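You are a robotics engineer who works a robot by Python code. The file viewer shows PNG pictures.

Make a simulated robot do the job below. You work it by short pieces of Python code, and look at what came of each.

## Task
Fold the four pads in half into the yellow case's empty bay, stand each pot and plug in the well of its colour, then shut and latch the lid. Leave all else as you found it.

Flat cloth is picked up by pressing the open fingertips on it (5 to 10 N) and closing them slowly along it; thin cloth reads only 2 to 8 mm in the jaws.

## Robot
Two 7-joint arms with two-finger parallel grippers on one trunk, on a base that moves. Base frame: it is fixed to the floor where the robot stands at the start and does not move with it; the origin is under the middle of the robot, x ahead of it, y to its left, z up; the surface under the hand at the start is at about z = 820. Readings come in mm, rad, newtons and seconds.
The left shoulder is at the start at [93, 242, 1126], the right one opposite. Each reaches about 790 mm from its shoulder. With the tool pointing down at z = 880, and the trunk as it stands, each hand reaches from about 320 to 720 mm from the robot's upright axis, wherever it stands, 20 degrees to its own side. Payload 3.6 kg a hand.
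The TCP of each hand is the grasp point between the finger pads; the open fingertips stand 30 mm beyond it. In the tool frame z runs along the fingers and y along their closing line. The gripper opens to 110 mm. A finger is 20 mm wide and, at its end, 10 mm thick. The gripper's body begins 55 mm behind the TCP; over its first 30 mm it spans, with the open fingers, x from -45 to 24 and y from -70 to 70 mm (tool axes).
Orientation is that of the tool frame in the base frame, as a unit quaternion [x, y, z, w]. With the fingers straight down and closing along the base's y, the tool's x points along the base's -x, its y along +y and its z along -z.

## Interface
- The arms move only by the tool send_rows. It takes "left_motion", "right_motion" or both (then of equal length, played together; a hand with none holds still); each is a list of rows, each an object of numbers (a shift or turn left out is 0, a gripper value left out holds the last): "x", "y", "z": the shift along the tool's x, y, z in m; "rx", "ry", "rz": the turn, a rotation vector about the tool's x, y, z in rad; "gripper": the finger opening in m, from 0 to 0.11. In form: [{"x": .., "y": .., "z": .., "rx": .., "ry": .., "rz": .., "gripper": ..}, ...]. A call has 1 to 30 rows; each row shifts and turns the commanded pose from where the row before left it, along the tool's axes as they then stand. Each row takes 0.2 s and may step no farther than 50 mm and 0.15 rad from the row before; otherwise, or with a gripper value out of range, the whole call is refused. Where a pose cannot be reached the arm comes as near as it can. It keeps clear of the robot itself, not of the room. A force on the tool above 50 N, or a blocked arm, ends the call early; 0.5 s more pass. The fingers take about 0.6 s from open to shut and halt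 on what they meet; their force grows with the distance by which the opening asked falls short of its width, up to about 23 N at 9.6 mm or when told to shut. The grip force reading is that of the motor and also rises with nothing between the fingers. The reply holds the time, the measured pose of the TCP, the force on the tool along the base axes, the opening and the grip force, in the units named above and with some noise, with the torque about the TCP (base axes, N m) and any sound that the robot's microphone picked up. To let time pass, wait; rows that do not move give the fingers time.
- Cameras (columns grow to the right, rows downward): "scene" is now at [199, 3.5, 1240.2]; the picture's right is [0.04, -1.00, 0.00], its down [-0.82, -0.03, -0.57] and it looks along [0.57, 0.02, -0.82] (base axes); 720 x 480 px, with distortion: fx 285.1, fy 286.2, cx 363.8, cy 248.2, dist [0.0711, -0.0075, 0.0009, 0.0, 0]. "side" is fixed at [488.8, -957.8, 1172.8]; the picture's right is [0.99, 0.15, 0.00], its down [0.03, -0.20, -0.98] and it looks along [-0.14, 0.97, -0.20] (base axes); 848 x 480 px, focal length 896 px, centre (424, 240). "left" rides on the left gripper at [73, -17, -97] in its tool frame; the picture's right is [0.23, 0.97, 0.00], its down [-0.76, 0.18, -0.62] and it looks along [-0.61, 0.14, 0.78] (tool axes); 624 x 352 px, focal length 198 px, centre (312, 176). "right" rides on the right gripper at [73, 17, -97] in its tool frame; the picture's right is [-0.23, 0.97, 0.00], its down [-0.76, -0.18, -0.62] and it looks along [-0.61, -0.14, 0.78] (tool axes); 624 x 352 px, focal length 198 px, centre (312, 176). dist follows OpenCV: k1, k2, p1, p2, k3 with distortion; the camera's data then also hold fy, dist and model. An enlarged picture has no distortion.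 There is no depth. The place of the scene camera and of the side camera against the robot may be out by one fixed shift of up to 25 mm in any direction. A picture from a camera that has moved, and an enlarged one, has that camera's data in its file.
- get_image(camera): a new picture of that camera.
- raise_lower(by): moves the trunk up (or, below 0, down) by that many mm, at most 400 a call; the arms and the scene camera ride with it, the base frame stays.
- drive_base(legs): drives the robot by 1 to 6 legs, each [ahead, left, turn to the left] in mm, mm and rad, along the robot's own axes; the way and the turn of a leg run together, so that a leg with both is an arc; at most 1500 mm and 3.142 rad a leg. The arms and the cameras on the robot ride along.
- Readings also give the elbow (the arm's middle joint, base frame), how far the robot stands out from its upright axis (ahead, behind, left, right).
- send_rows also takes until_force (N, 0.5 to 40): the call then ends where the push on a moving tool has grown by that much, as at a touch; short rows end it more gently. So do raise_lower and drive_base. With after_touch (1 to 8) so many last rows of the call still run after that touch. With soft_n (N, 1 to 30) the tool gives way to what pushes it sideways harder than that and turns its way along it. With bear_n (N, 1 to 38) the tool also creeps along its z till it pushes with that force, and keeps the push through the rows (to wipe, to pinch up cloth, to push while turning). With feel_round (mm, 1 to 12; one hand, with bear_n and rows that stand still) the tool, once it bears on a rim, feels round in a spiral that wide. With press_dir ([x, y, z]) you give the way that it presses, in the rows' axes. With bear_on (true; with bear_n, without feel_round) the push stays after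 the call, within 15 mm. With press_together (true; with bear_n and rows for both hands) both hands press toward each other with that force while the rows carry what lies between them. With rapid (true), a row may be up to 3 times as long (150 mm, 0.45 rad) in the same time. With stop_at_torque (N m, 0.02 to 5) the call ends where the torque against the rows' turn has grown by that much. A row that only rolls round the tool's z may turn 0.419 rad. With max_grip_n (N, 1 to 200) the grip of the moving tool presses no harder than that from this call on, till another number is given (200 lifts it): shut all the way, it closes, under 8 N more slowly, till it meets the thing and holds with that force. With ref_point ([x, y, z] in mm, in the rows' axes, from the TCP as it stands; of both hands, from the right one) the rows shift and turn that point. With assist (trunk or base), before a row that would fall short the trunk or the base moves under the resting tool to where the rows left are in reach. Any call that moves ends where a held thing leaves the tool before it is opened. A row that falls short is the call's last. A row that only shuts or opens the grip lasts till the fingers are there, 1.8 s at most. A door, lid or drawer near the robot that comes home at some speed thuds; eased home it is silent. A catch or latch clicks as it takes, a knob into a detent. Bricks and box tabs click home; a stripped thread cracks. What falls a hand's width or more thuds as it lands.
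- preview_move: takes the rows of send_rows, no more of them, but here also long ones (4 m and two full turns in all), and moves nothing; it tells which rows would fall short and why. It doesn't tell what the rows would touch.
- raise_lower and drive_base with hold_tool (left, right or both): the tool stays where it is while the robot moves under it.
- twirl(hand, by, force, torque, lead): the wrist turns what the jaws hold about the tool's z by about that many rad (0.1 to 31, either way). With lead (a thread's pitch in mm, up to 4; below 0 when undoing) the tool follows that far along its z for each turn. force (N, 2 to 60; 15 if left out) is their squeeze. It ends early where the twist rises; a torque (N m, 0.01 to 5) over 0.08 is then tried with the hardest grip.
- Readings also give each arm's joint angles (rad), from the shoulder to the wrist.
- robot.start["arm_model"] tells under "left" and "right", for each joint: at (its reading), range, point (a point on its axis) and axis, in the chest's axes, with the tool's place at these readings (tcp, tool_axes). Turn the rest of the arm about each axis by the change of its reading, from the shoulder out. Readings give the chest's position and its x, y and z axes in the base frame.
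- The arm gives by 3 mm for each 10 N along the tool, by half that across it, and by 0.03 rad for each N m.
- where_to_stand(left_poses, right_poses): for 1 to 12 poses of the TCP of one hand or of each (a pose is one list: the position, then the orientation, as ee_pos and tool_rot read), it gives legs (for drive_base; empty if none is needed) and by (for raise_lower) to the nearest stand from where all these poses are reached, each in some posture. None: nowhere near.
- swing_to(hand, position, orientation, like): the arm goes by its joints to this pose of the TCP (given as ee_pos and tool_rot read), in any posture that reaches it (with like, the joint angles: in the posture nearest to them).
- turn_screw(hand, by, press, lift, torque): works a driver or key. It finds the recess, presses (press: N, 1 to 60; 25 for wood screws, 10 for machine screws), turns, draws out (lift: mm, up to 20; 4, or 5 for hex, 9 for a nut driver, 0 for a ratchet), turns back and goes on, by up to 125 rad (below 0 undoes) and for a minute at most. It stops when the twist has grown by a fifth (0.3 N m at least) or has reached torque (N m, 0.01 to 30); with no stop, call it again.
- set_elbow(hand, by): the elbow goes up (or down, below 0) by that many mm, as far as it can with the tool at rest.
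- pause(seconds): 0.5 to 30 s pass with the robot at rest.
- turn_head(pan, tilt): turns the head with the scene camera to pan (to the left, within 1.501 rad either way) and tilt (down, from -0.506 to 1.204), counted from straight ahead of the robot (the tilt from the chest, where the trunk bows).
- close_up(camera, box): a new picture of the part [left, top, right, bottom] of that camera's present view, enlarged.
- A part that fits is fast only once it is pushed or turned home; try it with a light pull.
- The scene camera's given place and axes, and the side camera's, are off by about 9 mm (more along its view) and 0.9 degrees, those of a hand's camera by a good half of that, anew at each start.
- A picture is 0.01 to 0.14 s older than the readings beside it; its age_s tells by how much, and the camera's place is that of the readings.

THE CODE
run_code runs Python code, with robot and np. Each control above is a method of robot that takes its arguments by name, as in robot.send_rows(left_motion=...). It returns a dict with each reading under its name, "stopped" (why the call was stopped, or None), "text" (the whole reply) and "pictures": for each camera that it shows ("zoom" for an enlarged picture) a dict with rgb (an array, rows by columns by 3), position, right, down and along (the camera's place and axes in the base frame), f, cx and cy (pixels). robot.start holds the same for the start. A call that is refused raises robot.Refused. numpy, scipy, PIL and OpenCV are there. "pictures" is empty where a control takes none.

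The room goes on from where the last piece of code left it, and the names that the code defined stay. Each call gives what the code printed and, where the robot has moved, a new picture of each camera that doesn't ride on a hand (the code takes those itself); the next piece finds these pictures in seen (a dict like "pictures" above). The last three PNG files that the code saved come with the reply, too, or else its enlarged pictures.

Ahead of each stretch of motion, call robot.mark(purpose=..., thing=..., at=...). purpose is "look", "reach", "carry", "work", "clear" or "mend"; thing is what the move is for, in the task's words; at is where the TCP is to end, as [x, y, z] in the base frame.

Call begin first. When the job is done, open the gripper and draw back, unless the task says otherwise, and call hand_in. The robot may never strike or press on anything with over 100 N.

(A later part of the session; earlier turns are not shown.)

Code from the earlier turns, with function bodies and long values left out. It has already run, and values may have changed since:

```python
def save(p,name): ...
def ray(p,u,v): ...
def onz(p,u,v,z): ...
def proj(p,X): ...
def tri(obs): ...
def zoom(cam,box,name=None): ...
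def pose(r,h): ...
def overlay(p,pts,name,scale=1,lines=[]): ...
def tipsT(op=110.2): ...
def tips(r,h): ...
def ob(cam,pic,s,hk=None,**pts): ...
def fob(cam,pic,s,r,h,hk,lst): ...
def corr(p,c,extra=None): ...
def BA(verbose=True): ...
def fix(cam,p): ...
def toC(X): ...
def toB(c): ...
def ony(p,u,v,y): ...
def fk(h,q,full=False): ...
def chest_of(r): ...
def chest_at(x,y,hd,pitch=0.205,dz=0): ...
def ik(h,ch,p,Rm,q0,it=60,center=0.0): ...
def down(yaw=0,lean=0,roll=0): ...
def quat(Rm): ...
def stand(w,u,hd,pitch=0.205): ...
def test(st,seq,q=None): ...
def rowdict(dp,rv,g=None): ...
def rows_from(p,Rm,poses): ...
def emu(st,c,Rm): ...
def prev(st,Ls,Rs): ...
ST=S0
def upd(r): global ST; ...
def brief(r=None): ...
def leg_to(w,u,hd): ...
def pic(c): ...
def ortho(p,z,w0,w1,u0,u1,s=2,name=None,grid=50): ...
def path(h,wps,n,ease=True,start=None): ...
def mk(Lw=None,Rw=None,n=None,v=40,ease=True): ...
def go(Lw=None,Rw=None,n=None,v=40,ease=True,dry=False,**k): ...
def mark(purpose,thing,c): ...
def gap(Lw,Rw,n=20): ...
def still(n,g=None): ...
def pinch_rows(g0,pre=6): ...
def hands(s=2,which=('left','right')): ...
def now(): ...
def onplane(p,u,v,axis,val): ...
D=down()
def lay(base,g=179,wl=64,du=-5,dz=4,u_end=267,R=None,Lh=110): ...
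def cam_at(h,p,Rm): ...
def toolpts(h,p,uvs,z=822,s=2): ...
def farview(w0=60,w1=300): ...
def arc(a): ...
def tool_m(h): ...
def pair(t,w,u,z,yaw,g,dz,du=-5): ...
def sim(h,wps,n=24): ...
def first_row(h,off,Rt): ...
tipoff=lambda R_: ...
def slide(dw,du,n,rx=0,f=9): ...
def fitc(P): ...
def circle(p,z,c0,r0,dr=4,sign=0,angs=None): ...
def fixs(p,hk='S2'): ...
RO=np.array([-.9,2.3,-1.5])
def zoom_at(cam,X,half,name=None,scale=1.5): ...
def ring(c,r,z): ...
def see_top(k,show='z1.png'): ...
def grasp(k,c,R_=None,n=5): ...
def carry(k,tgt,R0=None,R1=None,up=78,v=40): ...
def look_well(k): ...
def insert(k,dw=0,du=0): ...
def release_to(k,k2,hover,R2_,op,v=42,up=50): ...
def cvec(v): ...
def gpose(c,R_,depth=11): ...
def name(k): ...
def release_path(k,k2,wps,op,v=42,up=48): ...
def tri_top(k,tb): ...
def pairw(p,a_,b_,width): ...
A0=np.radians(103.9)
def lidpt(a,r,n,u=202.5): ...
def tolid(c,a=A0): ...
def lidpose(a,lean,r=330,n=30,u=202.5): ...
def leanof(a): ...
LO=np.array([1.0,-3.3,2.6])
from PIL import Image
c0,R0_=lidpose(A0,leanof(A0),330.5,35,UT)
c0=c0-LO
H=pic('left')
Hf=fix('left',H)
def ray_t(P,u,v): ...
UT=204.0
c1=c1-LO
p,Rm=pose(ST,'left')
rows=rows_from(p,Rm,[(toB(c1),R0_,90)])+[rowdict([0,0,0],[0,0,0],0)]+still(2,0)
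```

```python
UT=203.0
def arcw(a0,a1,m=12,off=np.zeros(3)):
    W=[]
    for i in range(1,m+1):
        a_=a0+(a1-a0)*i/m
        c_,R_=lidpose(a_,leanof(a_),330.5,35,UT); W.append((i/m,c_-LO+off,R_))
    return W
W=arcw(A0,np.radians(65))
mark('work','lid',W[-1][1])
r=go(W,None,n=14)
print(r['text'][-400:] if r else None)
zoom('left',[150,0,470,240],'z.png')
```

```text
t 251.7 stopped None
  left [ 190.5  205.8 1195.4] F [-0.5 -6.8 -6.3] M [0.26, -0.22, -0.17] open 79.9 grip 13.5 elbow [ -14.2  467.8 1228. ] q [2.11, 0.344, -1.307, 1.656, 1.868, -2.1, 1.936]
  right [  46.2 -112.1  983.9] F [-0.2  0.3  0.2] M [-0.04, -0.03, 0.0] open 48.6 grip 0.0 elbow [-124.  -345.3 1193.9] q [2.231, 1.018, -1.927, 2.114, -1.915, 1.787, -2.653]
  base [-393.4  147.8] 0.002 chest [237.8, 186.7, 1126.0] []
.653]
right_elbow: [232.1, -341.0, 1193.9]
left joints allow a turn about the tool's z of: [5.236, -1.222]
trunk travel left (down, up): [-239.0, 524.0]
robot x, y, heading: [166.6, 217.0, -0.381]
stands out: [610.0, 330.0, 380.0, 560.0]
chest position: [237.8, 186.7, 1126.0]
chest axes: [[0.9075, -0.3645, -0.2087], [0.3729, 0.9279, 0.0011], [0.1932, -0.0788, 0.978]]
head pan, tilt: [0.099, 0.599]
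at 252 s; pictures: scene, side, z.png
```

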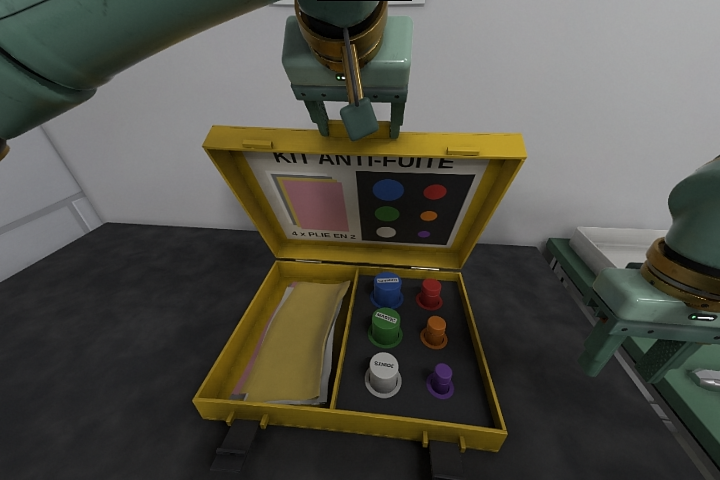

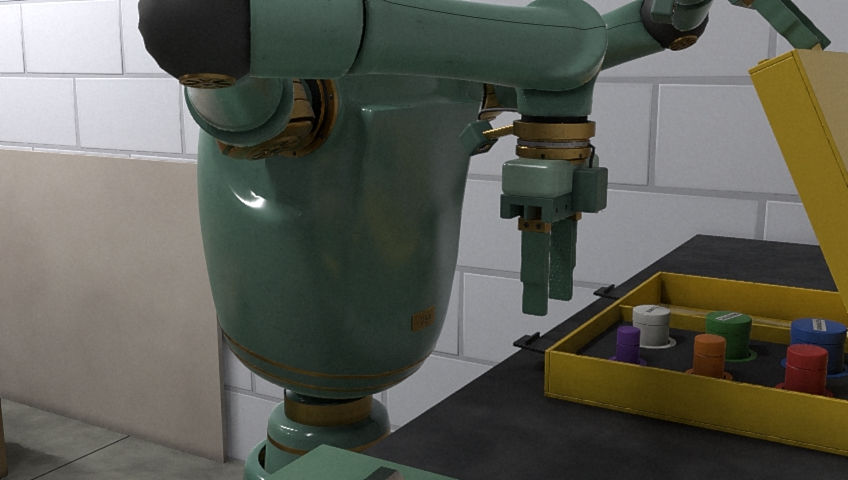

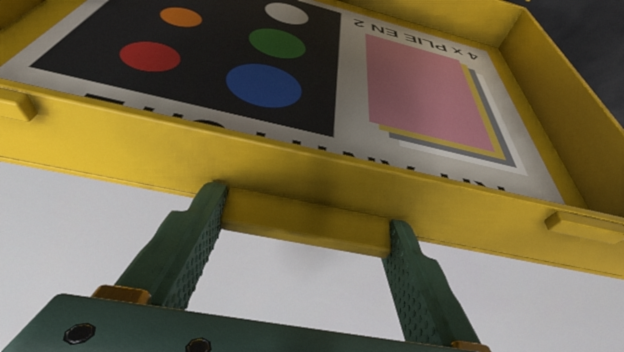

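```python
def arcw2(a0,a1,rr,uu,m=16):
    W=[]
    for i in range(1,m+1):
        a_=a0+(a1-a0)*i/m
        c_,R_=lidpose(a_,leanof(a_),rr,35,uu); W.append((i/m,c_-LO,R_))
    return W
W=arcw2(np.radians(65),np.radians(5),329.5,201.0)
mark('work','lid',W[-1][1])
r=go(W,None,n=20)
print([l for l in r['text'].split('\n') if 'sound' in l.lower() or 'heard' in l.lower()] if r else None)
zoom('left',[150,0,470,240],'z.png')
zoom('side',[480,230,848,440],'z2.png')
```

```text
t 256.1 stopped None
  left [-15.6 205.6 957.1] F [ 6.   7.1 -2.5] M [0.03, -0.13, -0.17] open 79.9 grip 13.8 elbow [  -3.9  490.5 1156. ] q [1.901, 0.419, -1.592, 2.25, 2.131, -1.908, 2.445]
  right [  45.8 -110.5  984.8] F [-0.6  0.2  0.2] M [-0.03, -0.09, 0.0] open 48.6 grip 0.0 elbow [-124.  -345.3 1193.9] q [2.234, 1.019, -1.925, 2.114, -1.913, 1.791, -2.655]
  base [-393.3  147.9] 0.002 chest [238.4, 188.6, 1124.9] []
[]
at 256 s; pictures: scene, side, z.png, z2.png
```

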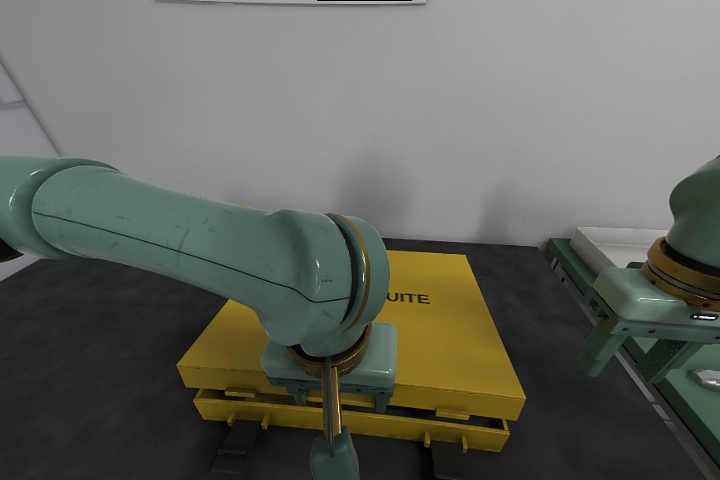

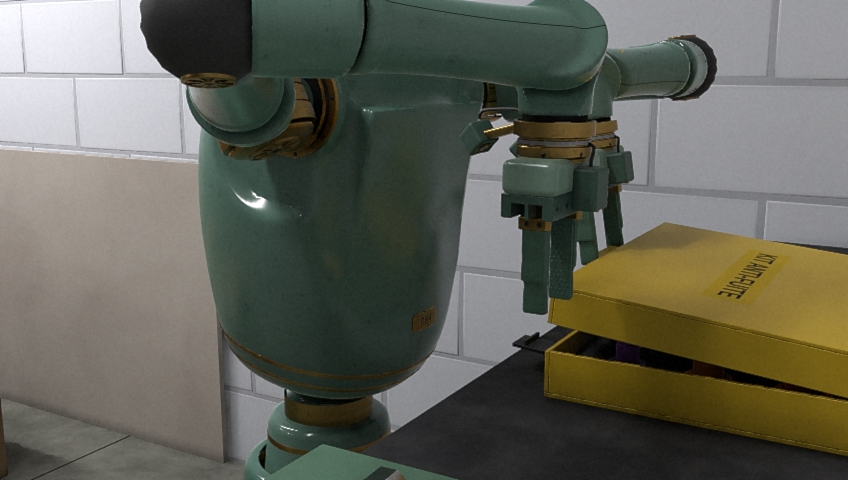

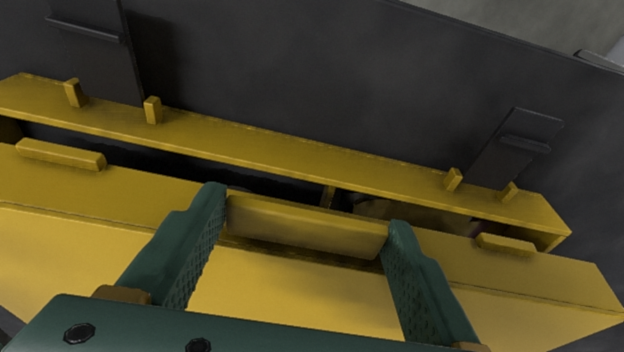

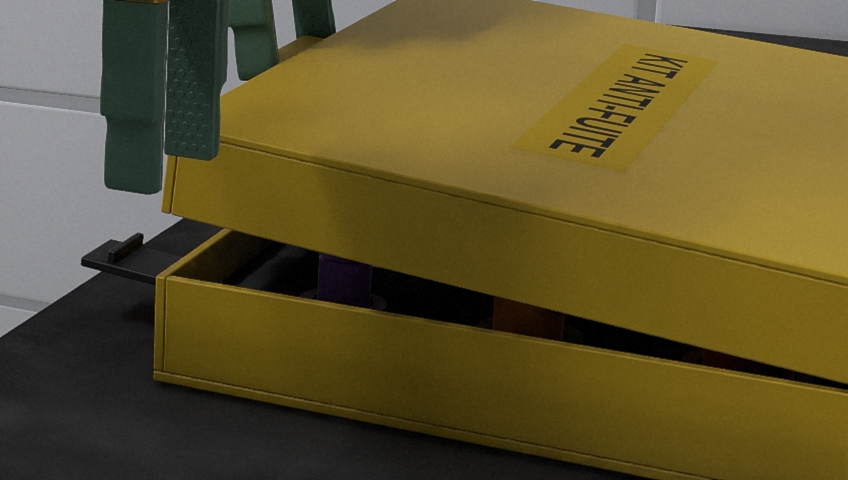

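```python
p,Rm=pose(ST,'left'); cc=toC(p)
cA,RA=lidpose(np.radians(5),leanof(np.radians(5)),329.5,35,201)
P_=[]
for i,a_ in enumerate(np.radians([4,3,2,1.2,0.6,0.1,-0.4,-0.9,-1.3])):
    c_,R_=lidpose(a_,leanof(max(a_,0)),329.5,35,201+min(2,i+1))
    P_.append((toB(cc+c_-cA),R_))
mark('work','lid',toC(P_[5][0]))
r=upd(robot.send_rows(left_motion=rows_from(p,Rm,P_),until_force=8)); brief()
print(r['text'][:500])
zoom('left',[150,0,470,240],'z.png')
zoom('side',[480,230,848,440],'z2.png')
```

```text
t 258.6 stopped stopped in row 9 (left hand): the force on the tool changed by as much as was asked; the commanded pose now lies on the row's line, as far along as the tool got
  left [-19.6 205.8 927. ] F [2.8 3.2 0.5] M [0.02, -0.09, -0.07] open 79.9 grip 13.4 elbow [  -2.7  492.9 1127.9] q [1.803, 0.429, -1.614, 2.244, 2.051, -1.892, 2.428]
  right [  45.5 -110.9  984.8] F [-0.3  0.3  0.4] M [-0.04, -0.05, 0.0] open 48.6 grip 0.0 elbow [-124.  -345.3 1193.9] q [2.231, 1.018, -1.927, 2.114, -1.915, 1.787, -2.653]
  base [-393.4  147.8] 0.002 chest [237.7, 188.4, 1126.0] []
time: 258.6
left_ee_pos: [535.0, 131.0, 927.0]
left_tool_rot: [0.188, 0.98, -0.014, 0.06]
left_contact_force: [2.8, 3.2, 0.5]
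left_moment: [0.02, -0.09, -0.07]
left_opening: 79.9
left_gripper_force: 13.4
left_joint angles: [1.803, 0.429, -1.614, 2.244, 2.051, -1.892, 2.428]
left_elbow: [658.0, 391.0, 1127.9]
right_ee_pos: [477.0, -187.0, 984.8]
right_tool_rot: [0.191, 0.982, -0.001, 0.001]
right_contact_force: [-0.3, 0.3, 0.4]
right_moment: [-0.04, -0.05, 0.0]
right_opening: 48.6
right_gripper_f
at 259 s; pictures: scene, side, z.png, z2.png
```

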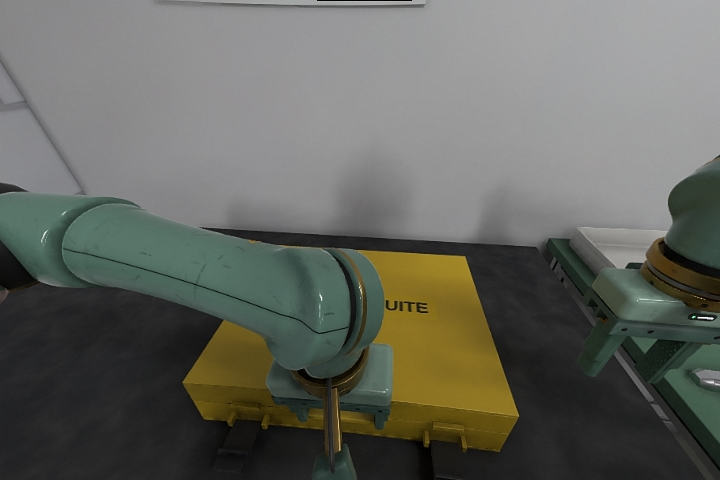

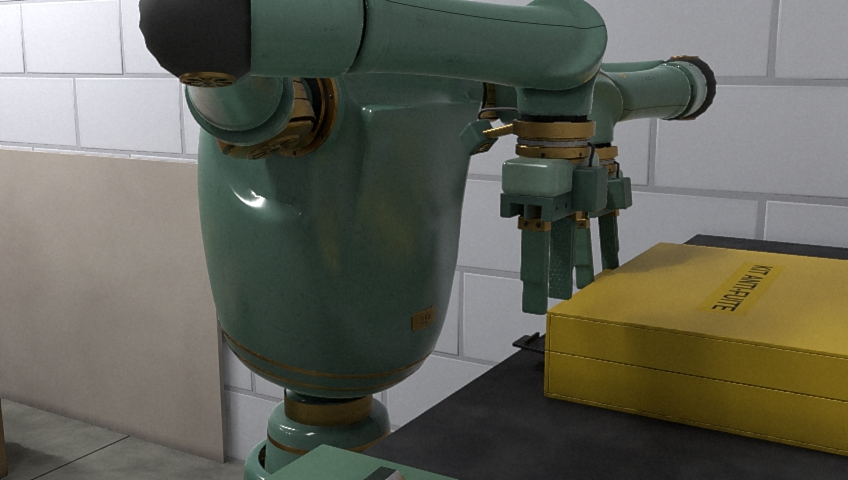

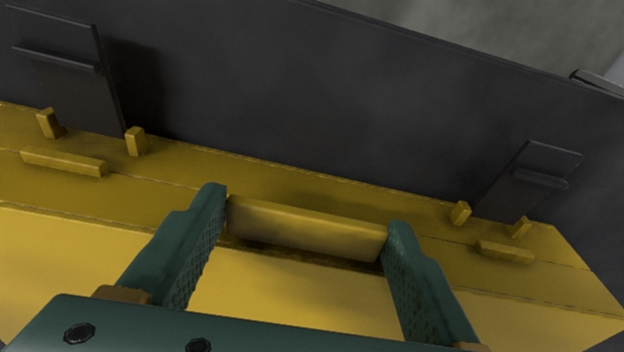

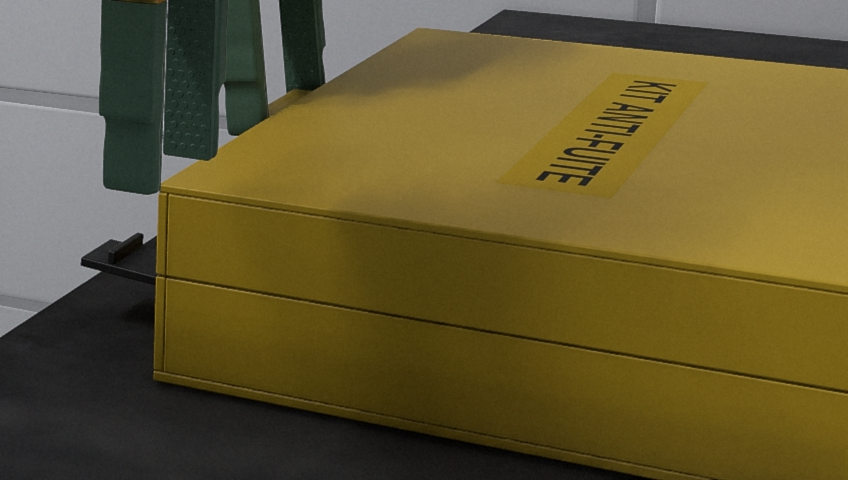

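```python
ZL=zoom('left',[370,55,474,140],'zl.png')
ZR=zoom('left',[145,0,249,100],'zr.png')
ZS=zoom('side',[500,300,600,400],'zs.png')
print(ZL['rgb'].shape,ZR['rgb'].shape,ZS['rgb'].shape)
```

```text
(352, 624, 3) (352, 624, 3) (480, 848, 3)
at 259 s; pictures: zl.png, zr.png, zs.png
```

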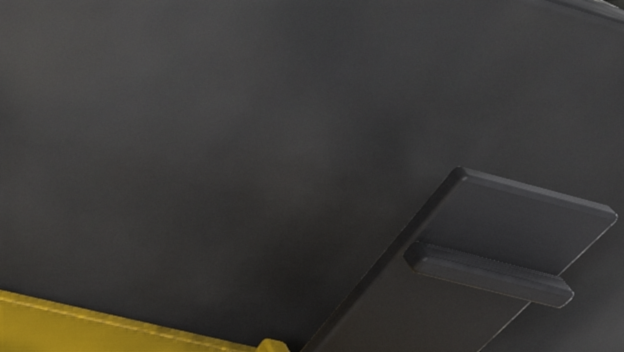

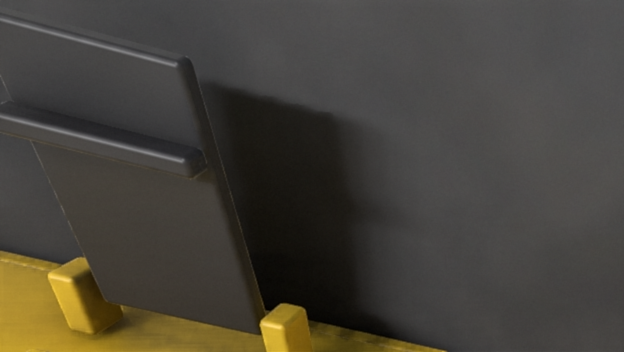

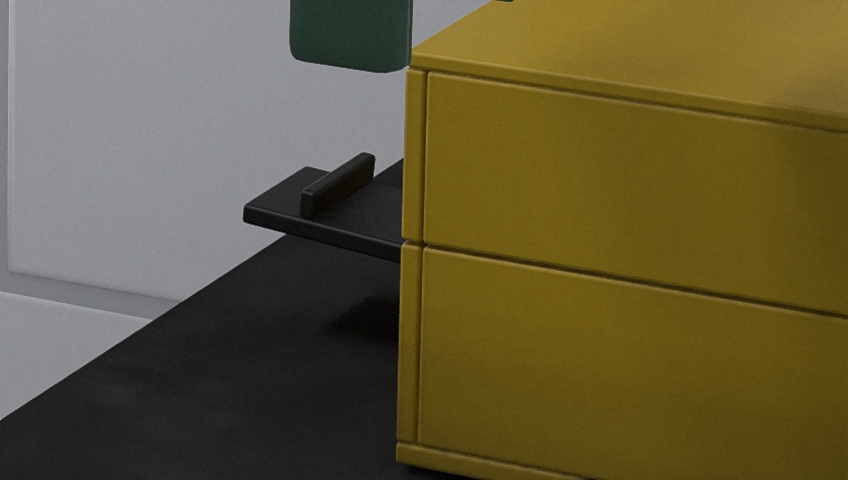

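```python
ZR=zoom('left',[130,-5+5,290,90],'zr.png')
ZL=zoom('left',[350,60,490,139],'zl.png')
fL,fR,fS=fix('left',ZL),fix('left',ZR),fix('side',ZS)
def latchlines(uc,ang,piv=(-10,848),L=53,hw=17.5,th=2.2):
    e=np.array([-np.cos(ang),np.sin(ang)]);n_=np.array([np.sin(ang),np.cos(ang)])
    def P(s,t,uu): 
        q=np.array(piv)+s*e+t*n_; return toB([q[0],uu,q[1]])
    return [[P(0,th,uc-hw),P(L,th,uc-hw),P(L,th,uc+hw),P(0,th,uc+hw)],[P(38,th+7,uc-hw+1),P(38,th+7,uc+hw-1)]]
lug=lambda uc:[[toB([-7,uc-19,883.5]),toB([-7,uc+19,883.5])]]
rim=[[toB([2,-1,871]),toB([2,407,871])],[toB([2,-1,914.5]),toB([2,407,914.5])]]
ln=latchlines(75,0.1)+latchlines(334,0.1)+lug(75)+lug(334)+rim
overlay(fL,[], 'zl.png',2,ln);overlay(fR,[], 'zr.png',2,ln);overlay(fS,[], 'zs.png',1,ln);
```

```text
at 259 s; pictures: zl.png, zr.png, zs.png
```

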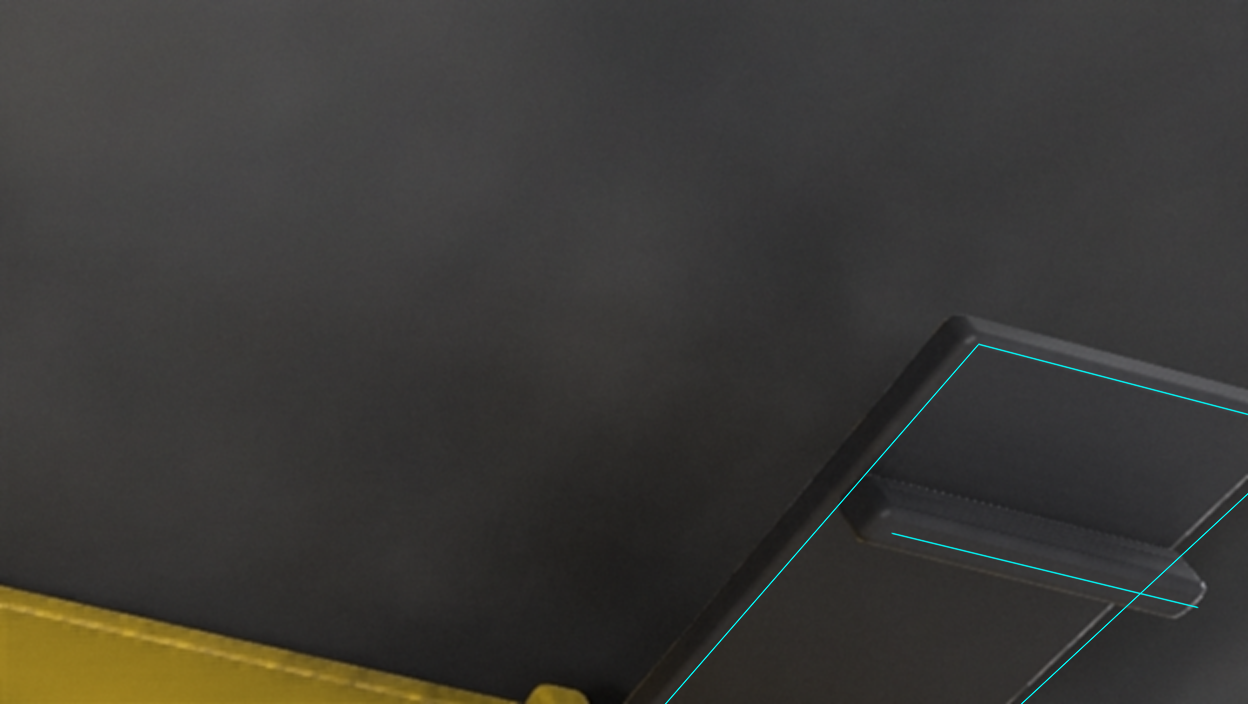

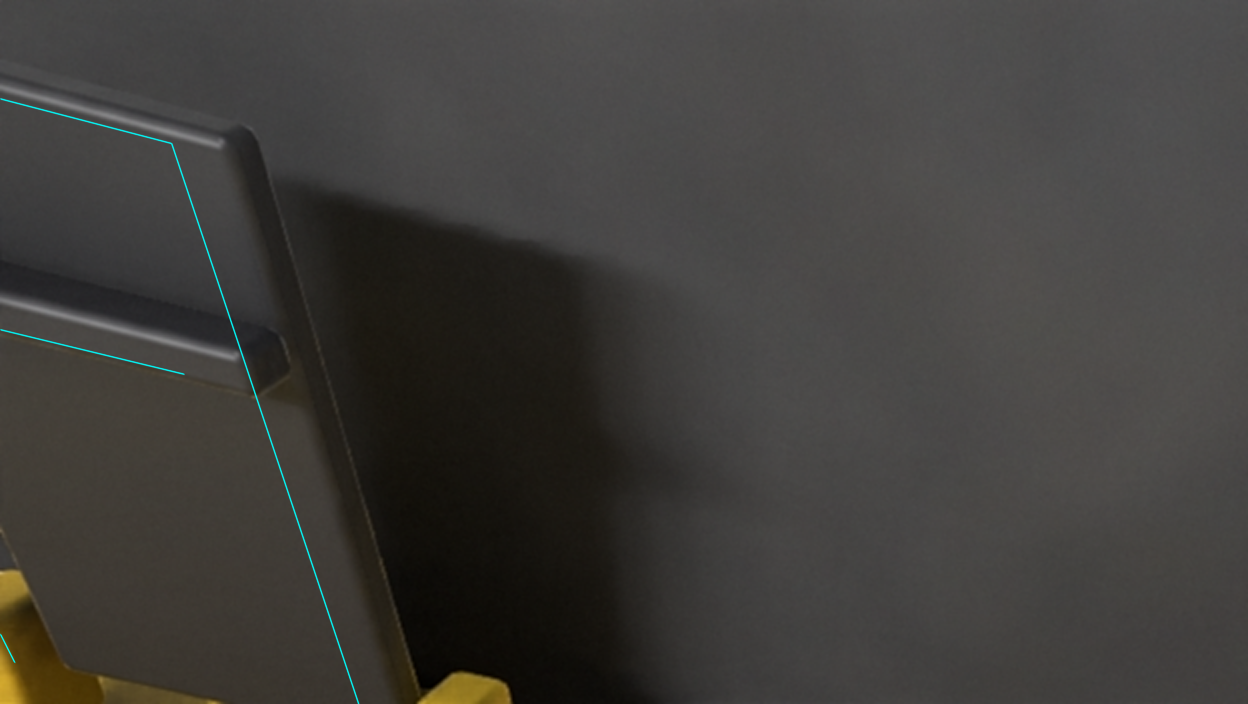

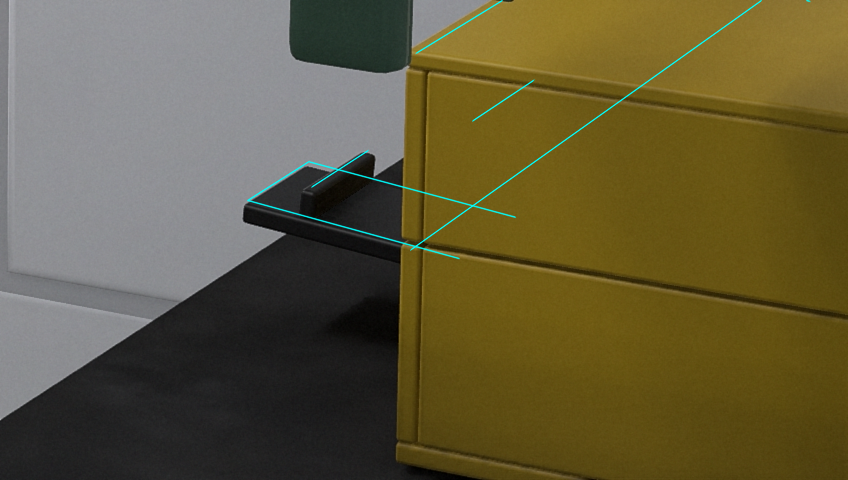

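```python
ZR=zoom('left',[120,0,330,118],None)
ZL=zoom('left',[320,60,510,167],None)
print(ZR['f'],ZR['cx'],ZR['cy'],ZL['f'])
fL,fR=fix('left',ZL),fix('left',ZR)
ln=latchlines(76.5,0.08)+latchlines(333.5,0.08)+lug(76.5)+lug(333.5)+rim
overlay(fL,[], 'zl.png',2,ln);overlay(fR,[], 'zr.png',2,ln);
ZH=zoom('scene',[400,400,500,480],None); fH=fix('scene',ZH); overlay(fH,[],'zh.png',1.5,ln);
```

```text
589.4 570.5 523.0 651.4
at 259 s; pictures: zl.png, zr.png, zh.png
```

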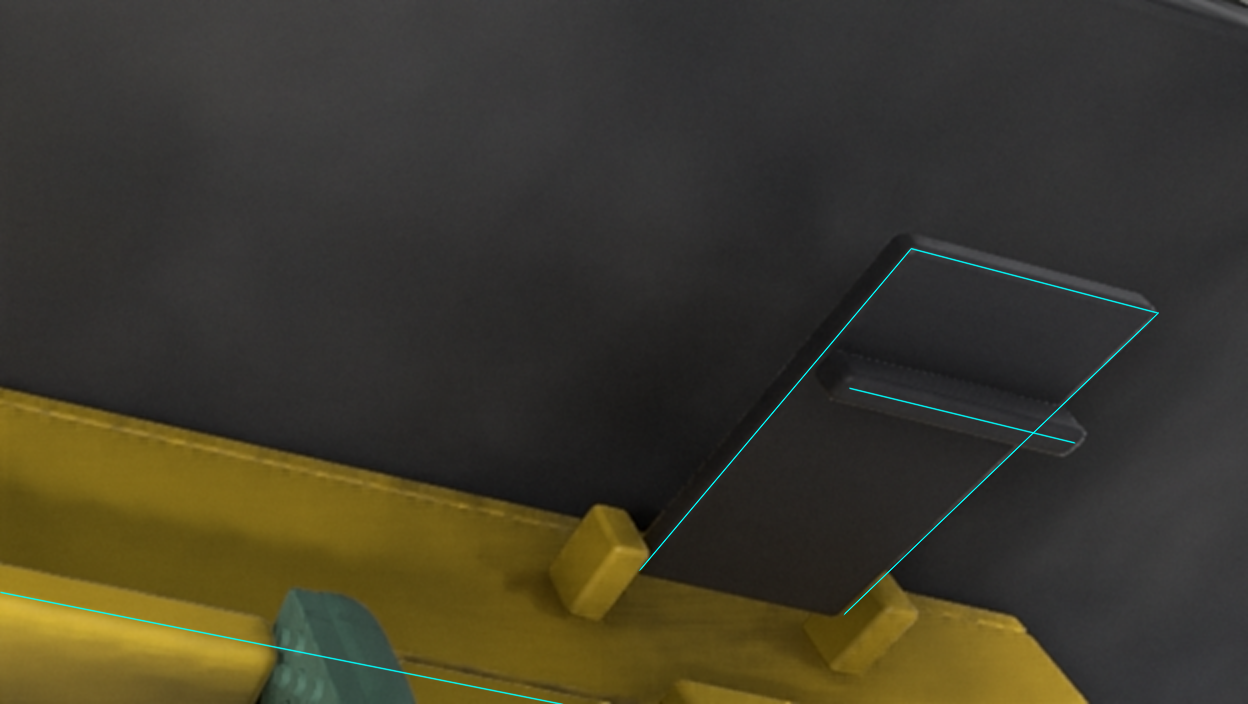

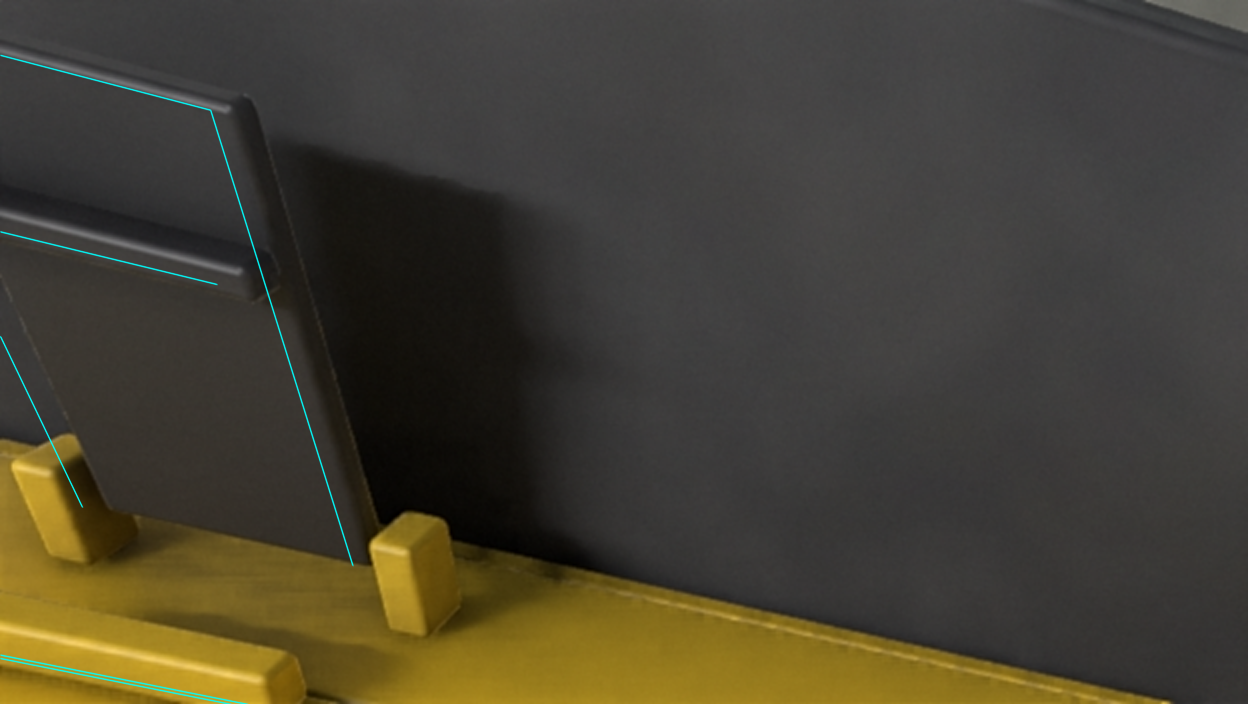

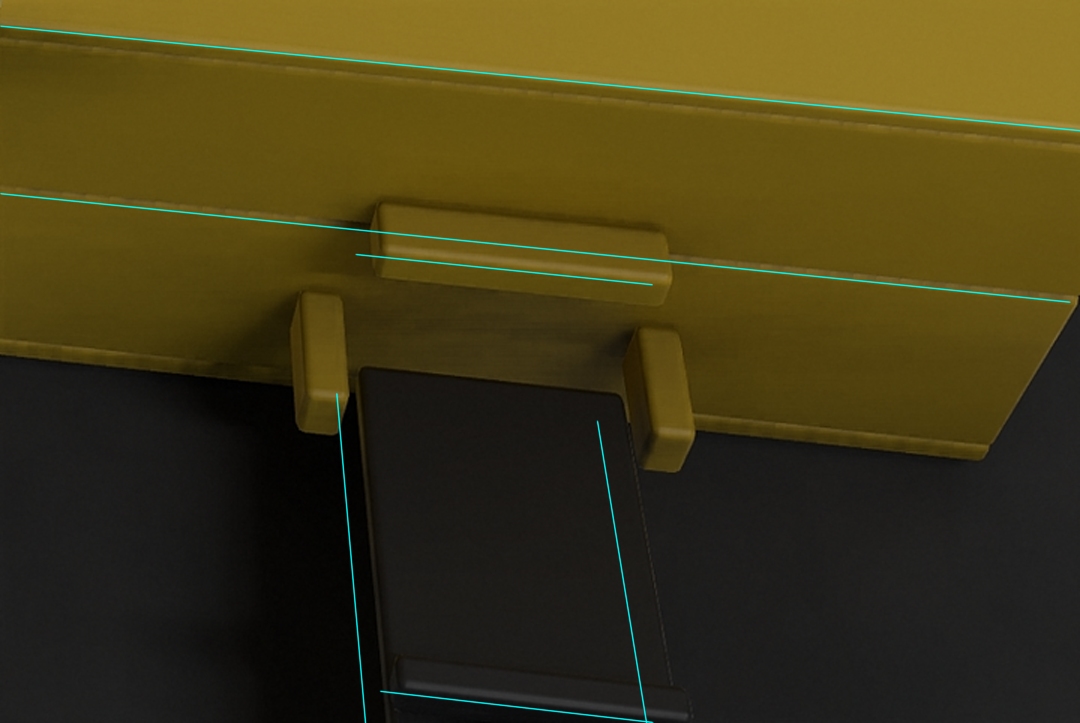

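```python
PIV=np.array([-10.,848.])
def latchpose(ang,uc,lean,rr=47,xo=4,zo=23):
    R_=down(0,lean);P=np.array([PIV[0]-rr*np.cos(ang),uc,PIV[1]+rr*np.sin(ang)])
    # tool x points toward the robot; pinch point is xo ahead of the finger's middle and zo beyond the TCP
    return P+cvec(R_[:,0]*xo)-cvec(R_[:,2]*zo),R_
gL,RL=latchpose(0.08,333.5,-0.15); gR,RR=latchpose(0.08,74,0.0)
print(gL,gR)
cL=toC(pose(ST,'left')[0]); R_now=pose(ST,'left')[1]
hL=gL-LO-cvec(RL[:,2]*28); hR=gR-RO-cvec(RR[:,2]*28)
Lw=[(0.12,cL,R_now,97),(0.36,cL+[-36,4,4],down(0,0.03),97),(0.7,[-55,300,922],down(0,-0.12),70),(1,hL,RL,58)]
Rw=[(0.15,[42,-108,984],D,50),(0.55,[-40,-20,975],D,55),(0.82,[-59,55,935],D,58),(1,hR,RR,58)]
go(Lw,Rw,n=14,dry=True)
print(np.round(sim('left',Lw,14)).astype(int)); print(np.round(sim('right',Rw,14)).astype(int))
```

```text
[-57.4 333.5 875.1] [-60.8  74.  874.8]
PREVIEW 14 every row is in reach
[[ -20  206  927   -2  493 1127    0   18    4  -16   22   20  -19   24]
 [ -20  206  927   -2  493 1127    0   18    4  -16   22   20  -19   24]
 [ -23  205  927   -2  492 1127    0   18    4  -16   22   21  -19   24]
 [ -37  205  929   -1  490 1130    0   18    4  -16   23   21  -19   24]
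 [ -52  207  931   -1  490 1133    0   18    4  -16   23   21  -19   25]
 [ -57  218  931   -6  502 1131    0   18    5  -16   23   22  -19   24]
 [ -57  242  929  -18  530 1126    0   18    6  -16   23   22  -19   24]
 [ -56  271  926  -36  561 1120    0   18    7  -16   24   22  -19   23]
 [ -55  295  923  -53  584 1116    0   18    8  -16   24   23  -19   22]
 [ -55  309  919  -63  597 1112    0   17    8  -16   24   23  -19   22]
 [ -55  320  914  -72  607 1108    0   17    9  -16   24   22  -19   21]
 [ -54  329  909  -79  613 1104    0   17    9  -16   24   22  -19   21]
 [ -54  334  904  -84  617 1101    0   17    9  -16   24   22  -19   21]
 [ -54  337  900  -87  620 1099    0   17    9  -16   24   22  -19   21]]
[[  45 -111  985 -124 -345 1195    0   22   10  -19   21  -19   18  -27]
 [  44 -109  984 -124 -345 1194    0   22   10  -19   21  -19   18  -26]
 [  41 -107  984 -124 -344 1194    0   22   10  -19   21  -19   18  -26]
 [  31  -99  983 -122 -343 1194    0   22   10  -19   22  -19   18  -26]
 [  11  -82  982 -118 -340 1195    0   22   10  -19   22  -19   18  -25]
 [ -12  -59  980 -107 -331 1197    0   22    9  -19   23  -19   17  -23]
 [ -33  -34  977  -90 -316 1199    0   22    9  -18   24  -19   17  -22]
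 [ -44   -9  972  -70 -295 1200    0   21    8  -18   24  -19   17  -21]
 [ -52   19  961  -47 -267 1196    0   21    7  -18   24  -19   17  -20]
 [ -57   43  946  -29 -240 1188    0   20    6  -18   24  -20   16  -19]
 [ -59   57  933  -18 -224 1180    0   20    5  -18   24  -20   16  -18]
 [ -60   65  922  -13 -214 1173    0   20    5  -18   24  -20   16  -18]
 [ -60   70  912   -9 -208 1167    0   20    5  -18   23  -20   16  -18]
 [ -60   72  904   -7 -205 1162    0   19    5  -18   23  -21   16  -18]]
at 259 s; pictures: scene, side
```

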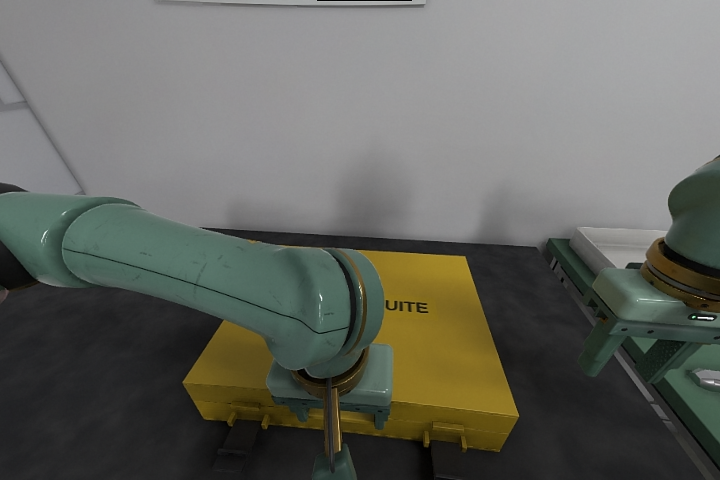

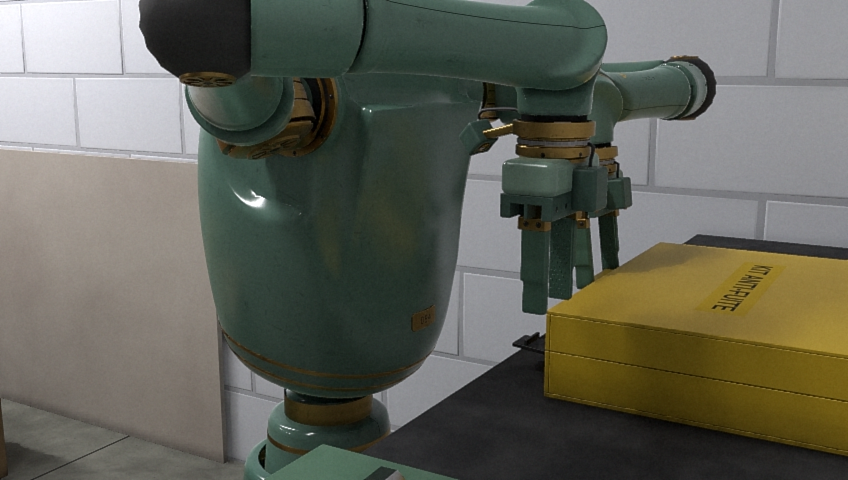

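```python
mark('reach','latches',hL)
r=go(Lw,Rw,n=14)
ZL=zoom('left',[212,60,412,173],None); ZR=zoom('right',[212,60,412,173],None)
ln=latchlines(74,0.08)+latchlines(333.5,0.08)
overlay(fix('left',ZL),[], 'zl.png',2,ln);overlay(fix('right',ZR),[], 'zr.png',2,ln);
ZS=zoom('side',[490,280,630,380],None);overlay(fix('side',ZS),[], 'zs.png',1,ln);
```

```text
t 262.6 stopped None
  left [-54.5 335.3 899.1] F [-0.5  0.1  0.2] M [-0.04, -0.07, -0.01] open 57.8 grip 0.2 elbow [ -87.5  620.4 1100.1] q [1.676, 0.922, -1.599, 2.374, 2.199, -1.873, 2.044]
  right [-60.8  71.6 904.2] F [-0.3  0.3  0.3] M [-0.04, -0.05, 0.0] open 58.5 grip 0.1 elbow [  -7.1 -205.3 1159. ] q [1.929, 0.452, -1.819, 2.33, -2.073, 1.611, -1.756]
  base [-393.4  147.9] 0.002 chest [237.2, 187.9, 1126.7] []
at 263 s; pictures: scene, side, zl.png, zr.png, zs.png
```

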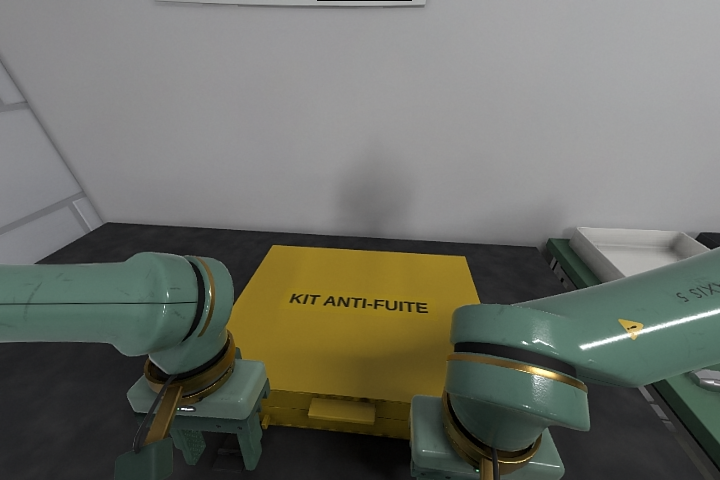

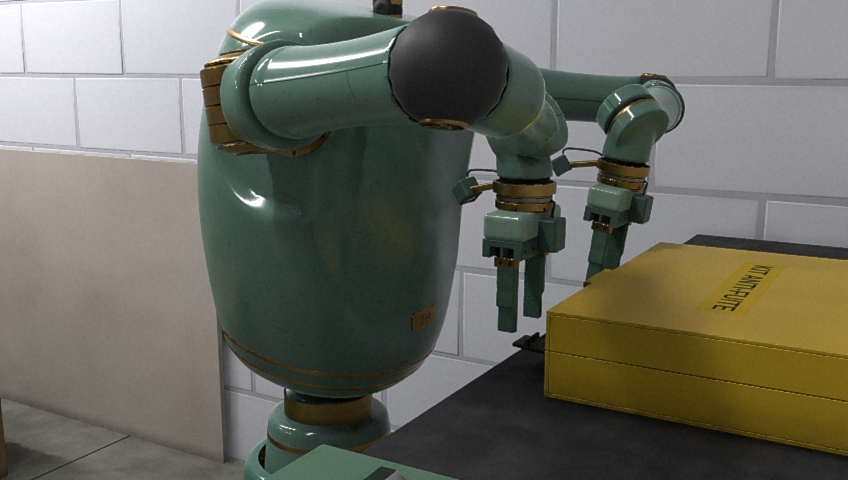

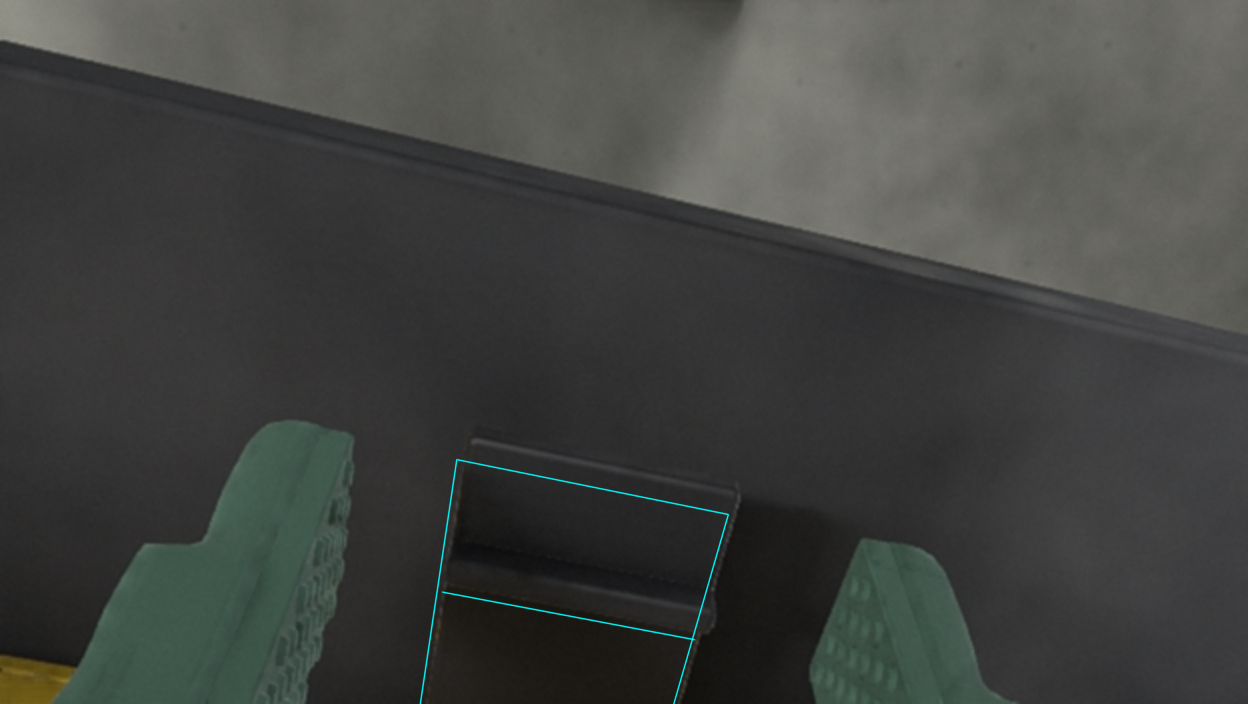

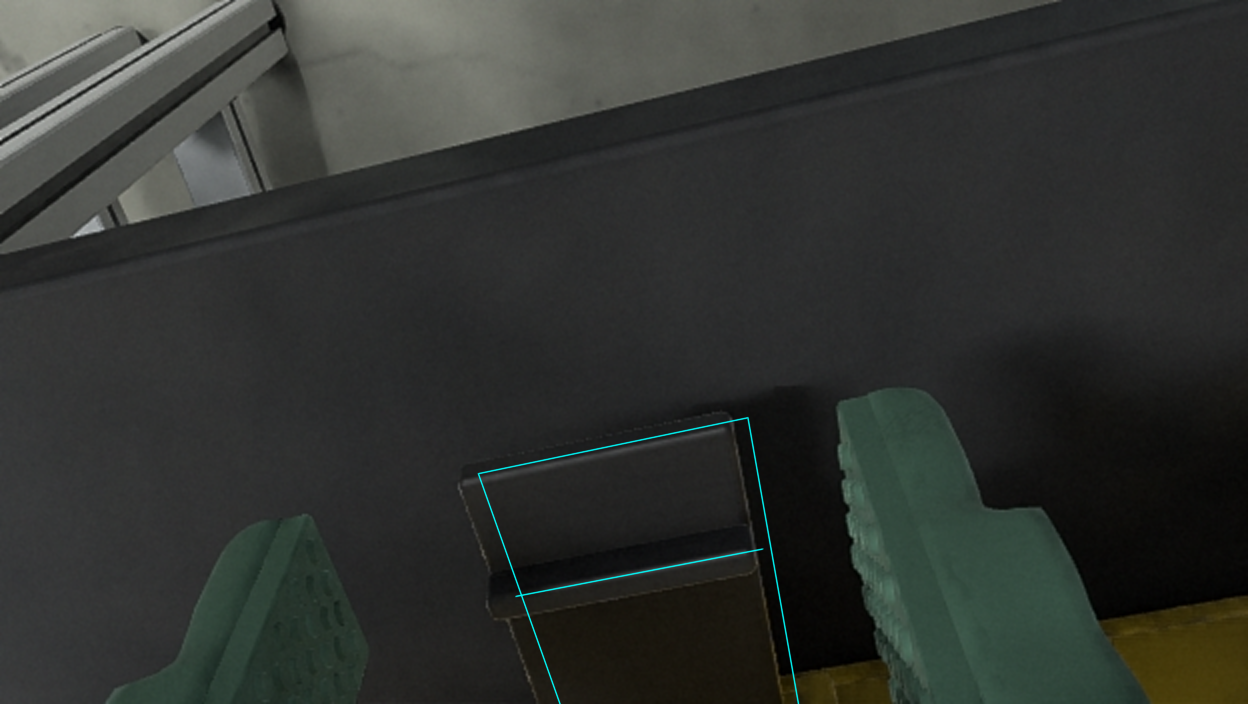

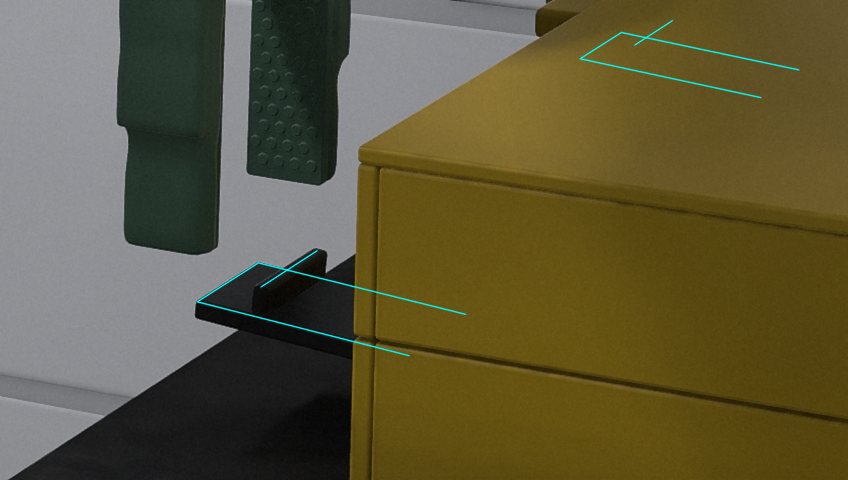

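```python
def intool(h,P,u_,v_,zt):
    p,Rm=pose(ST,h);o_,d_=ray(P,u_,v_);o_=Rm.T@(o_-p);d_=Rm.T@d_
    return o_+d_*(zt-o_[2])/d_[2]
for h,Z,fp,lp in(('left',ZL,[(352,433),(864,540)],[(470,440),(738,492)]),('right',ZR,[(308,515),(838,403)],[(460,487),(735,427)])):
    for nm,P in(('nom',Z),('fix',fix(h,Z))):
        F_=np.array([intool(h,P,a_/2,b_/2,30) for a_,b_ in fp]);print(h,nm,'fingers',F_.round(1).tolist(),'mid',F_.mean(0).round(1),'w',np.linalg.norm(F_[0]-F_[1]).round(1))
        for zt in(46,49,52):
            L_=np.array([intool(h,P,a_/2,b_/2,zt) for a_,b_ in lp]);print('    latch',zt,'mid',L_.mean(0).round(1),'w',np.linalg.norm(L_[0]-L_[1]).round(1))
fS=fix('side',ZS)
print('side: finger tips',onplane(fS,124,246,1,74-39).round(1),onplane(fS,215,255,1,74-39).round(1),onplane(fS,247,175,1,74+29).round(1),onplane(fS,322,186,1,74+29).round(1),'latch',onplane(fS,195,303,1,56.5).round(1))
```

```text
left nom fingers [[7.9, -33.1, 30.0], [7.9, 26.8, 30.0]] mid [ 7.9 -3.2 30. ] w 59.9
    latch 46 mid [ 2.4 -3.3 46. ] w 34.7
    latch 49 mid [ 0.9 -3.  49. ] w 35.5
    latch 52 mid [-0.6 -2.7 52. ] w 36.2
left fix fingers [[9.9, -29.6, 30.0], [9.3, 29.4, 30.0]] mid [ 9.6 -0.1 30. ] w 59.0
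    latch 46 mid [ 4.  -0.2 46. ] w 34.3
    latch 49 mid [ 2.5  0.  49. ] w 35.0
    latch 52 mid [ 1.   0.3 52. ] w 35.8
right nom fingers [[12.5, -34.7, 30.0], [12.4, 27.1, 30.0]] mid [12.5 -3.8 30. ] w 61.8
    latch 46 mid [ 4.4 -2.6 46. ] w 36.0
    latch 49 mid [ 3. -3. 49.] w 36.7
    latch 52 mid [ 1.5 -3.4 52. ] w 37.5
right fix fingers [[10.2, -30.5, 30.0], [10.6, 29.7, 30.0]] mid [10.4 -0.4 30. ] w 60.2
    latch 46 mid [ 2.3  0.8 46. ] w 35.2
    latch 49 mid [ 0.9  0.4 49. ] w 35.9
    latch 52 mid [-0.6 -0.1 52. ] w 36.7
side: finger tips [-71.4  35.  872.2] [-48.7  35.  873.6] [-71.1 103.  872.1] [-51.5 103.  872.2] latch [-63.1  56.5 853.9]
at 263 s; pictures: none, as the robot has not moved
```

```python
mark('reach','latches',gL-LO)
Lr=[rowdict([0.3,0,12],[0,0,0],55),rowdict([0.3,0,10],[0,0,0],51),rowdict([0,0,6],[0,0,0],48),rowdict([0,0,0],[0,0,0],0)]+still(2,0)
Rr=[rowdict([-0.3,0.4,12],[0,0,0],55),rowdict([-0.3,0.4,10],[0,0,0],51),rowdict([0,0,5.7],[0,0,0],48),rowdict([0,0,0],[0,0,0],0)]+still(2,0)
r=upd(robot.send_rows(left_motion=Lr,right_motion=Rr,max_grip_n=18)); brief()
ZL=zoom('left',[212,100,412,213],'zl.png'); ZR=zoom('right',[212,100,412,213],'zr.png')
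ZS=zoom('side',[490,280,630,380],'zs.png')
```

```text
t 264.9 stopped None
  left [-59.1 335.2 871.4] F [ 2.2 -1.5  0.4] M [0.04, -0.02, -0.01] open 35.7 grip 18.0 elbow [ -89.5  619.6 1083. ] q [1.597, 0.916, -1.623, 2.368, 2.093, -1.84, 2.028]
  right [-59.7  71.8 876.7] F [-2.3  1.4  0.3] M [-0.1, 0.04, -0.2] open 35.7 grip 17.9 elbow [  -4.9 -202.2 1142.1] q [1.876, 0.442, -1.876, 2.314, -2.147, 1.569, -1.731]
  base [-393.4  147.9] 0.002 chest [237.3, 187.9, 1126.6] []
at 265 s; pictures: scene, side, zl.png, zr.png, zs.png
```

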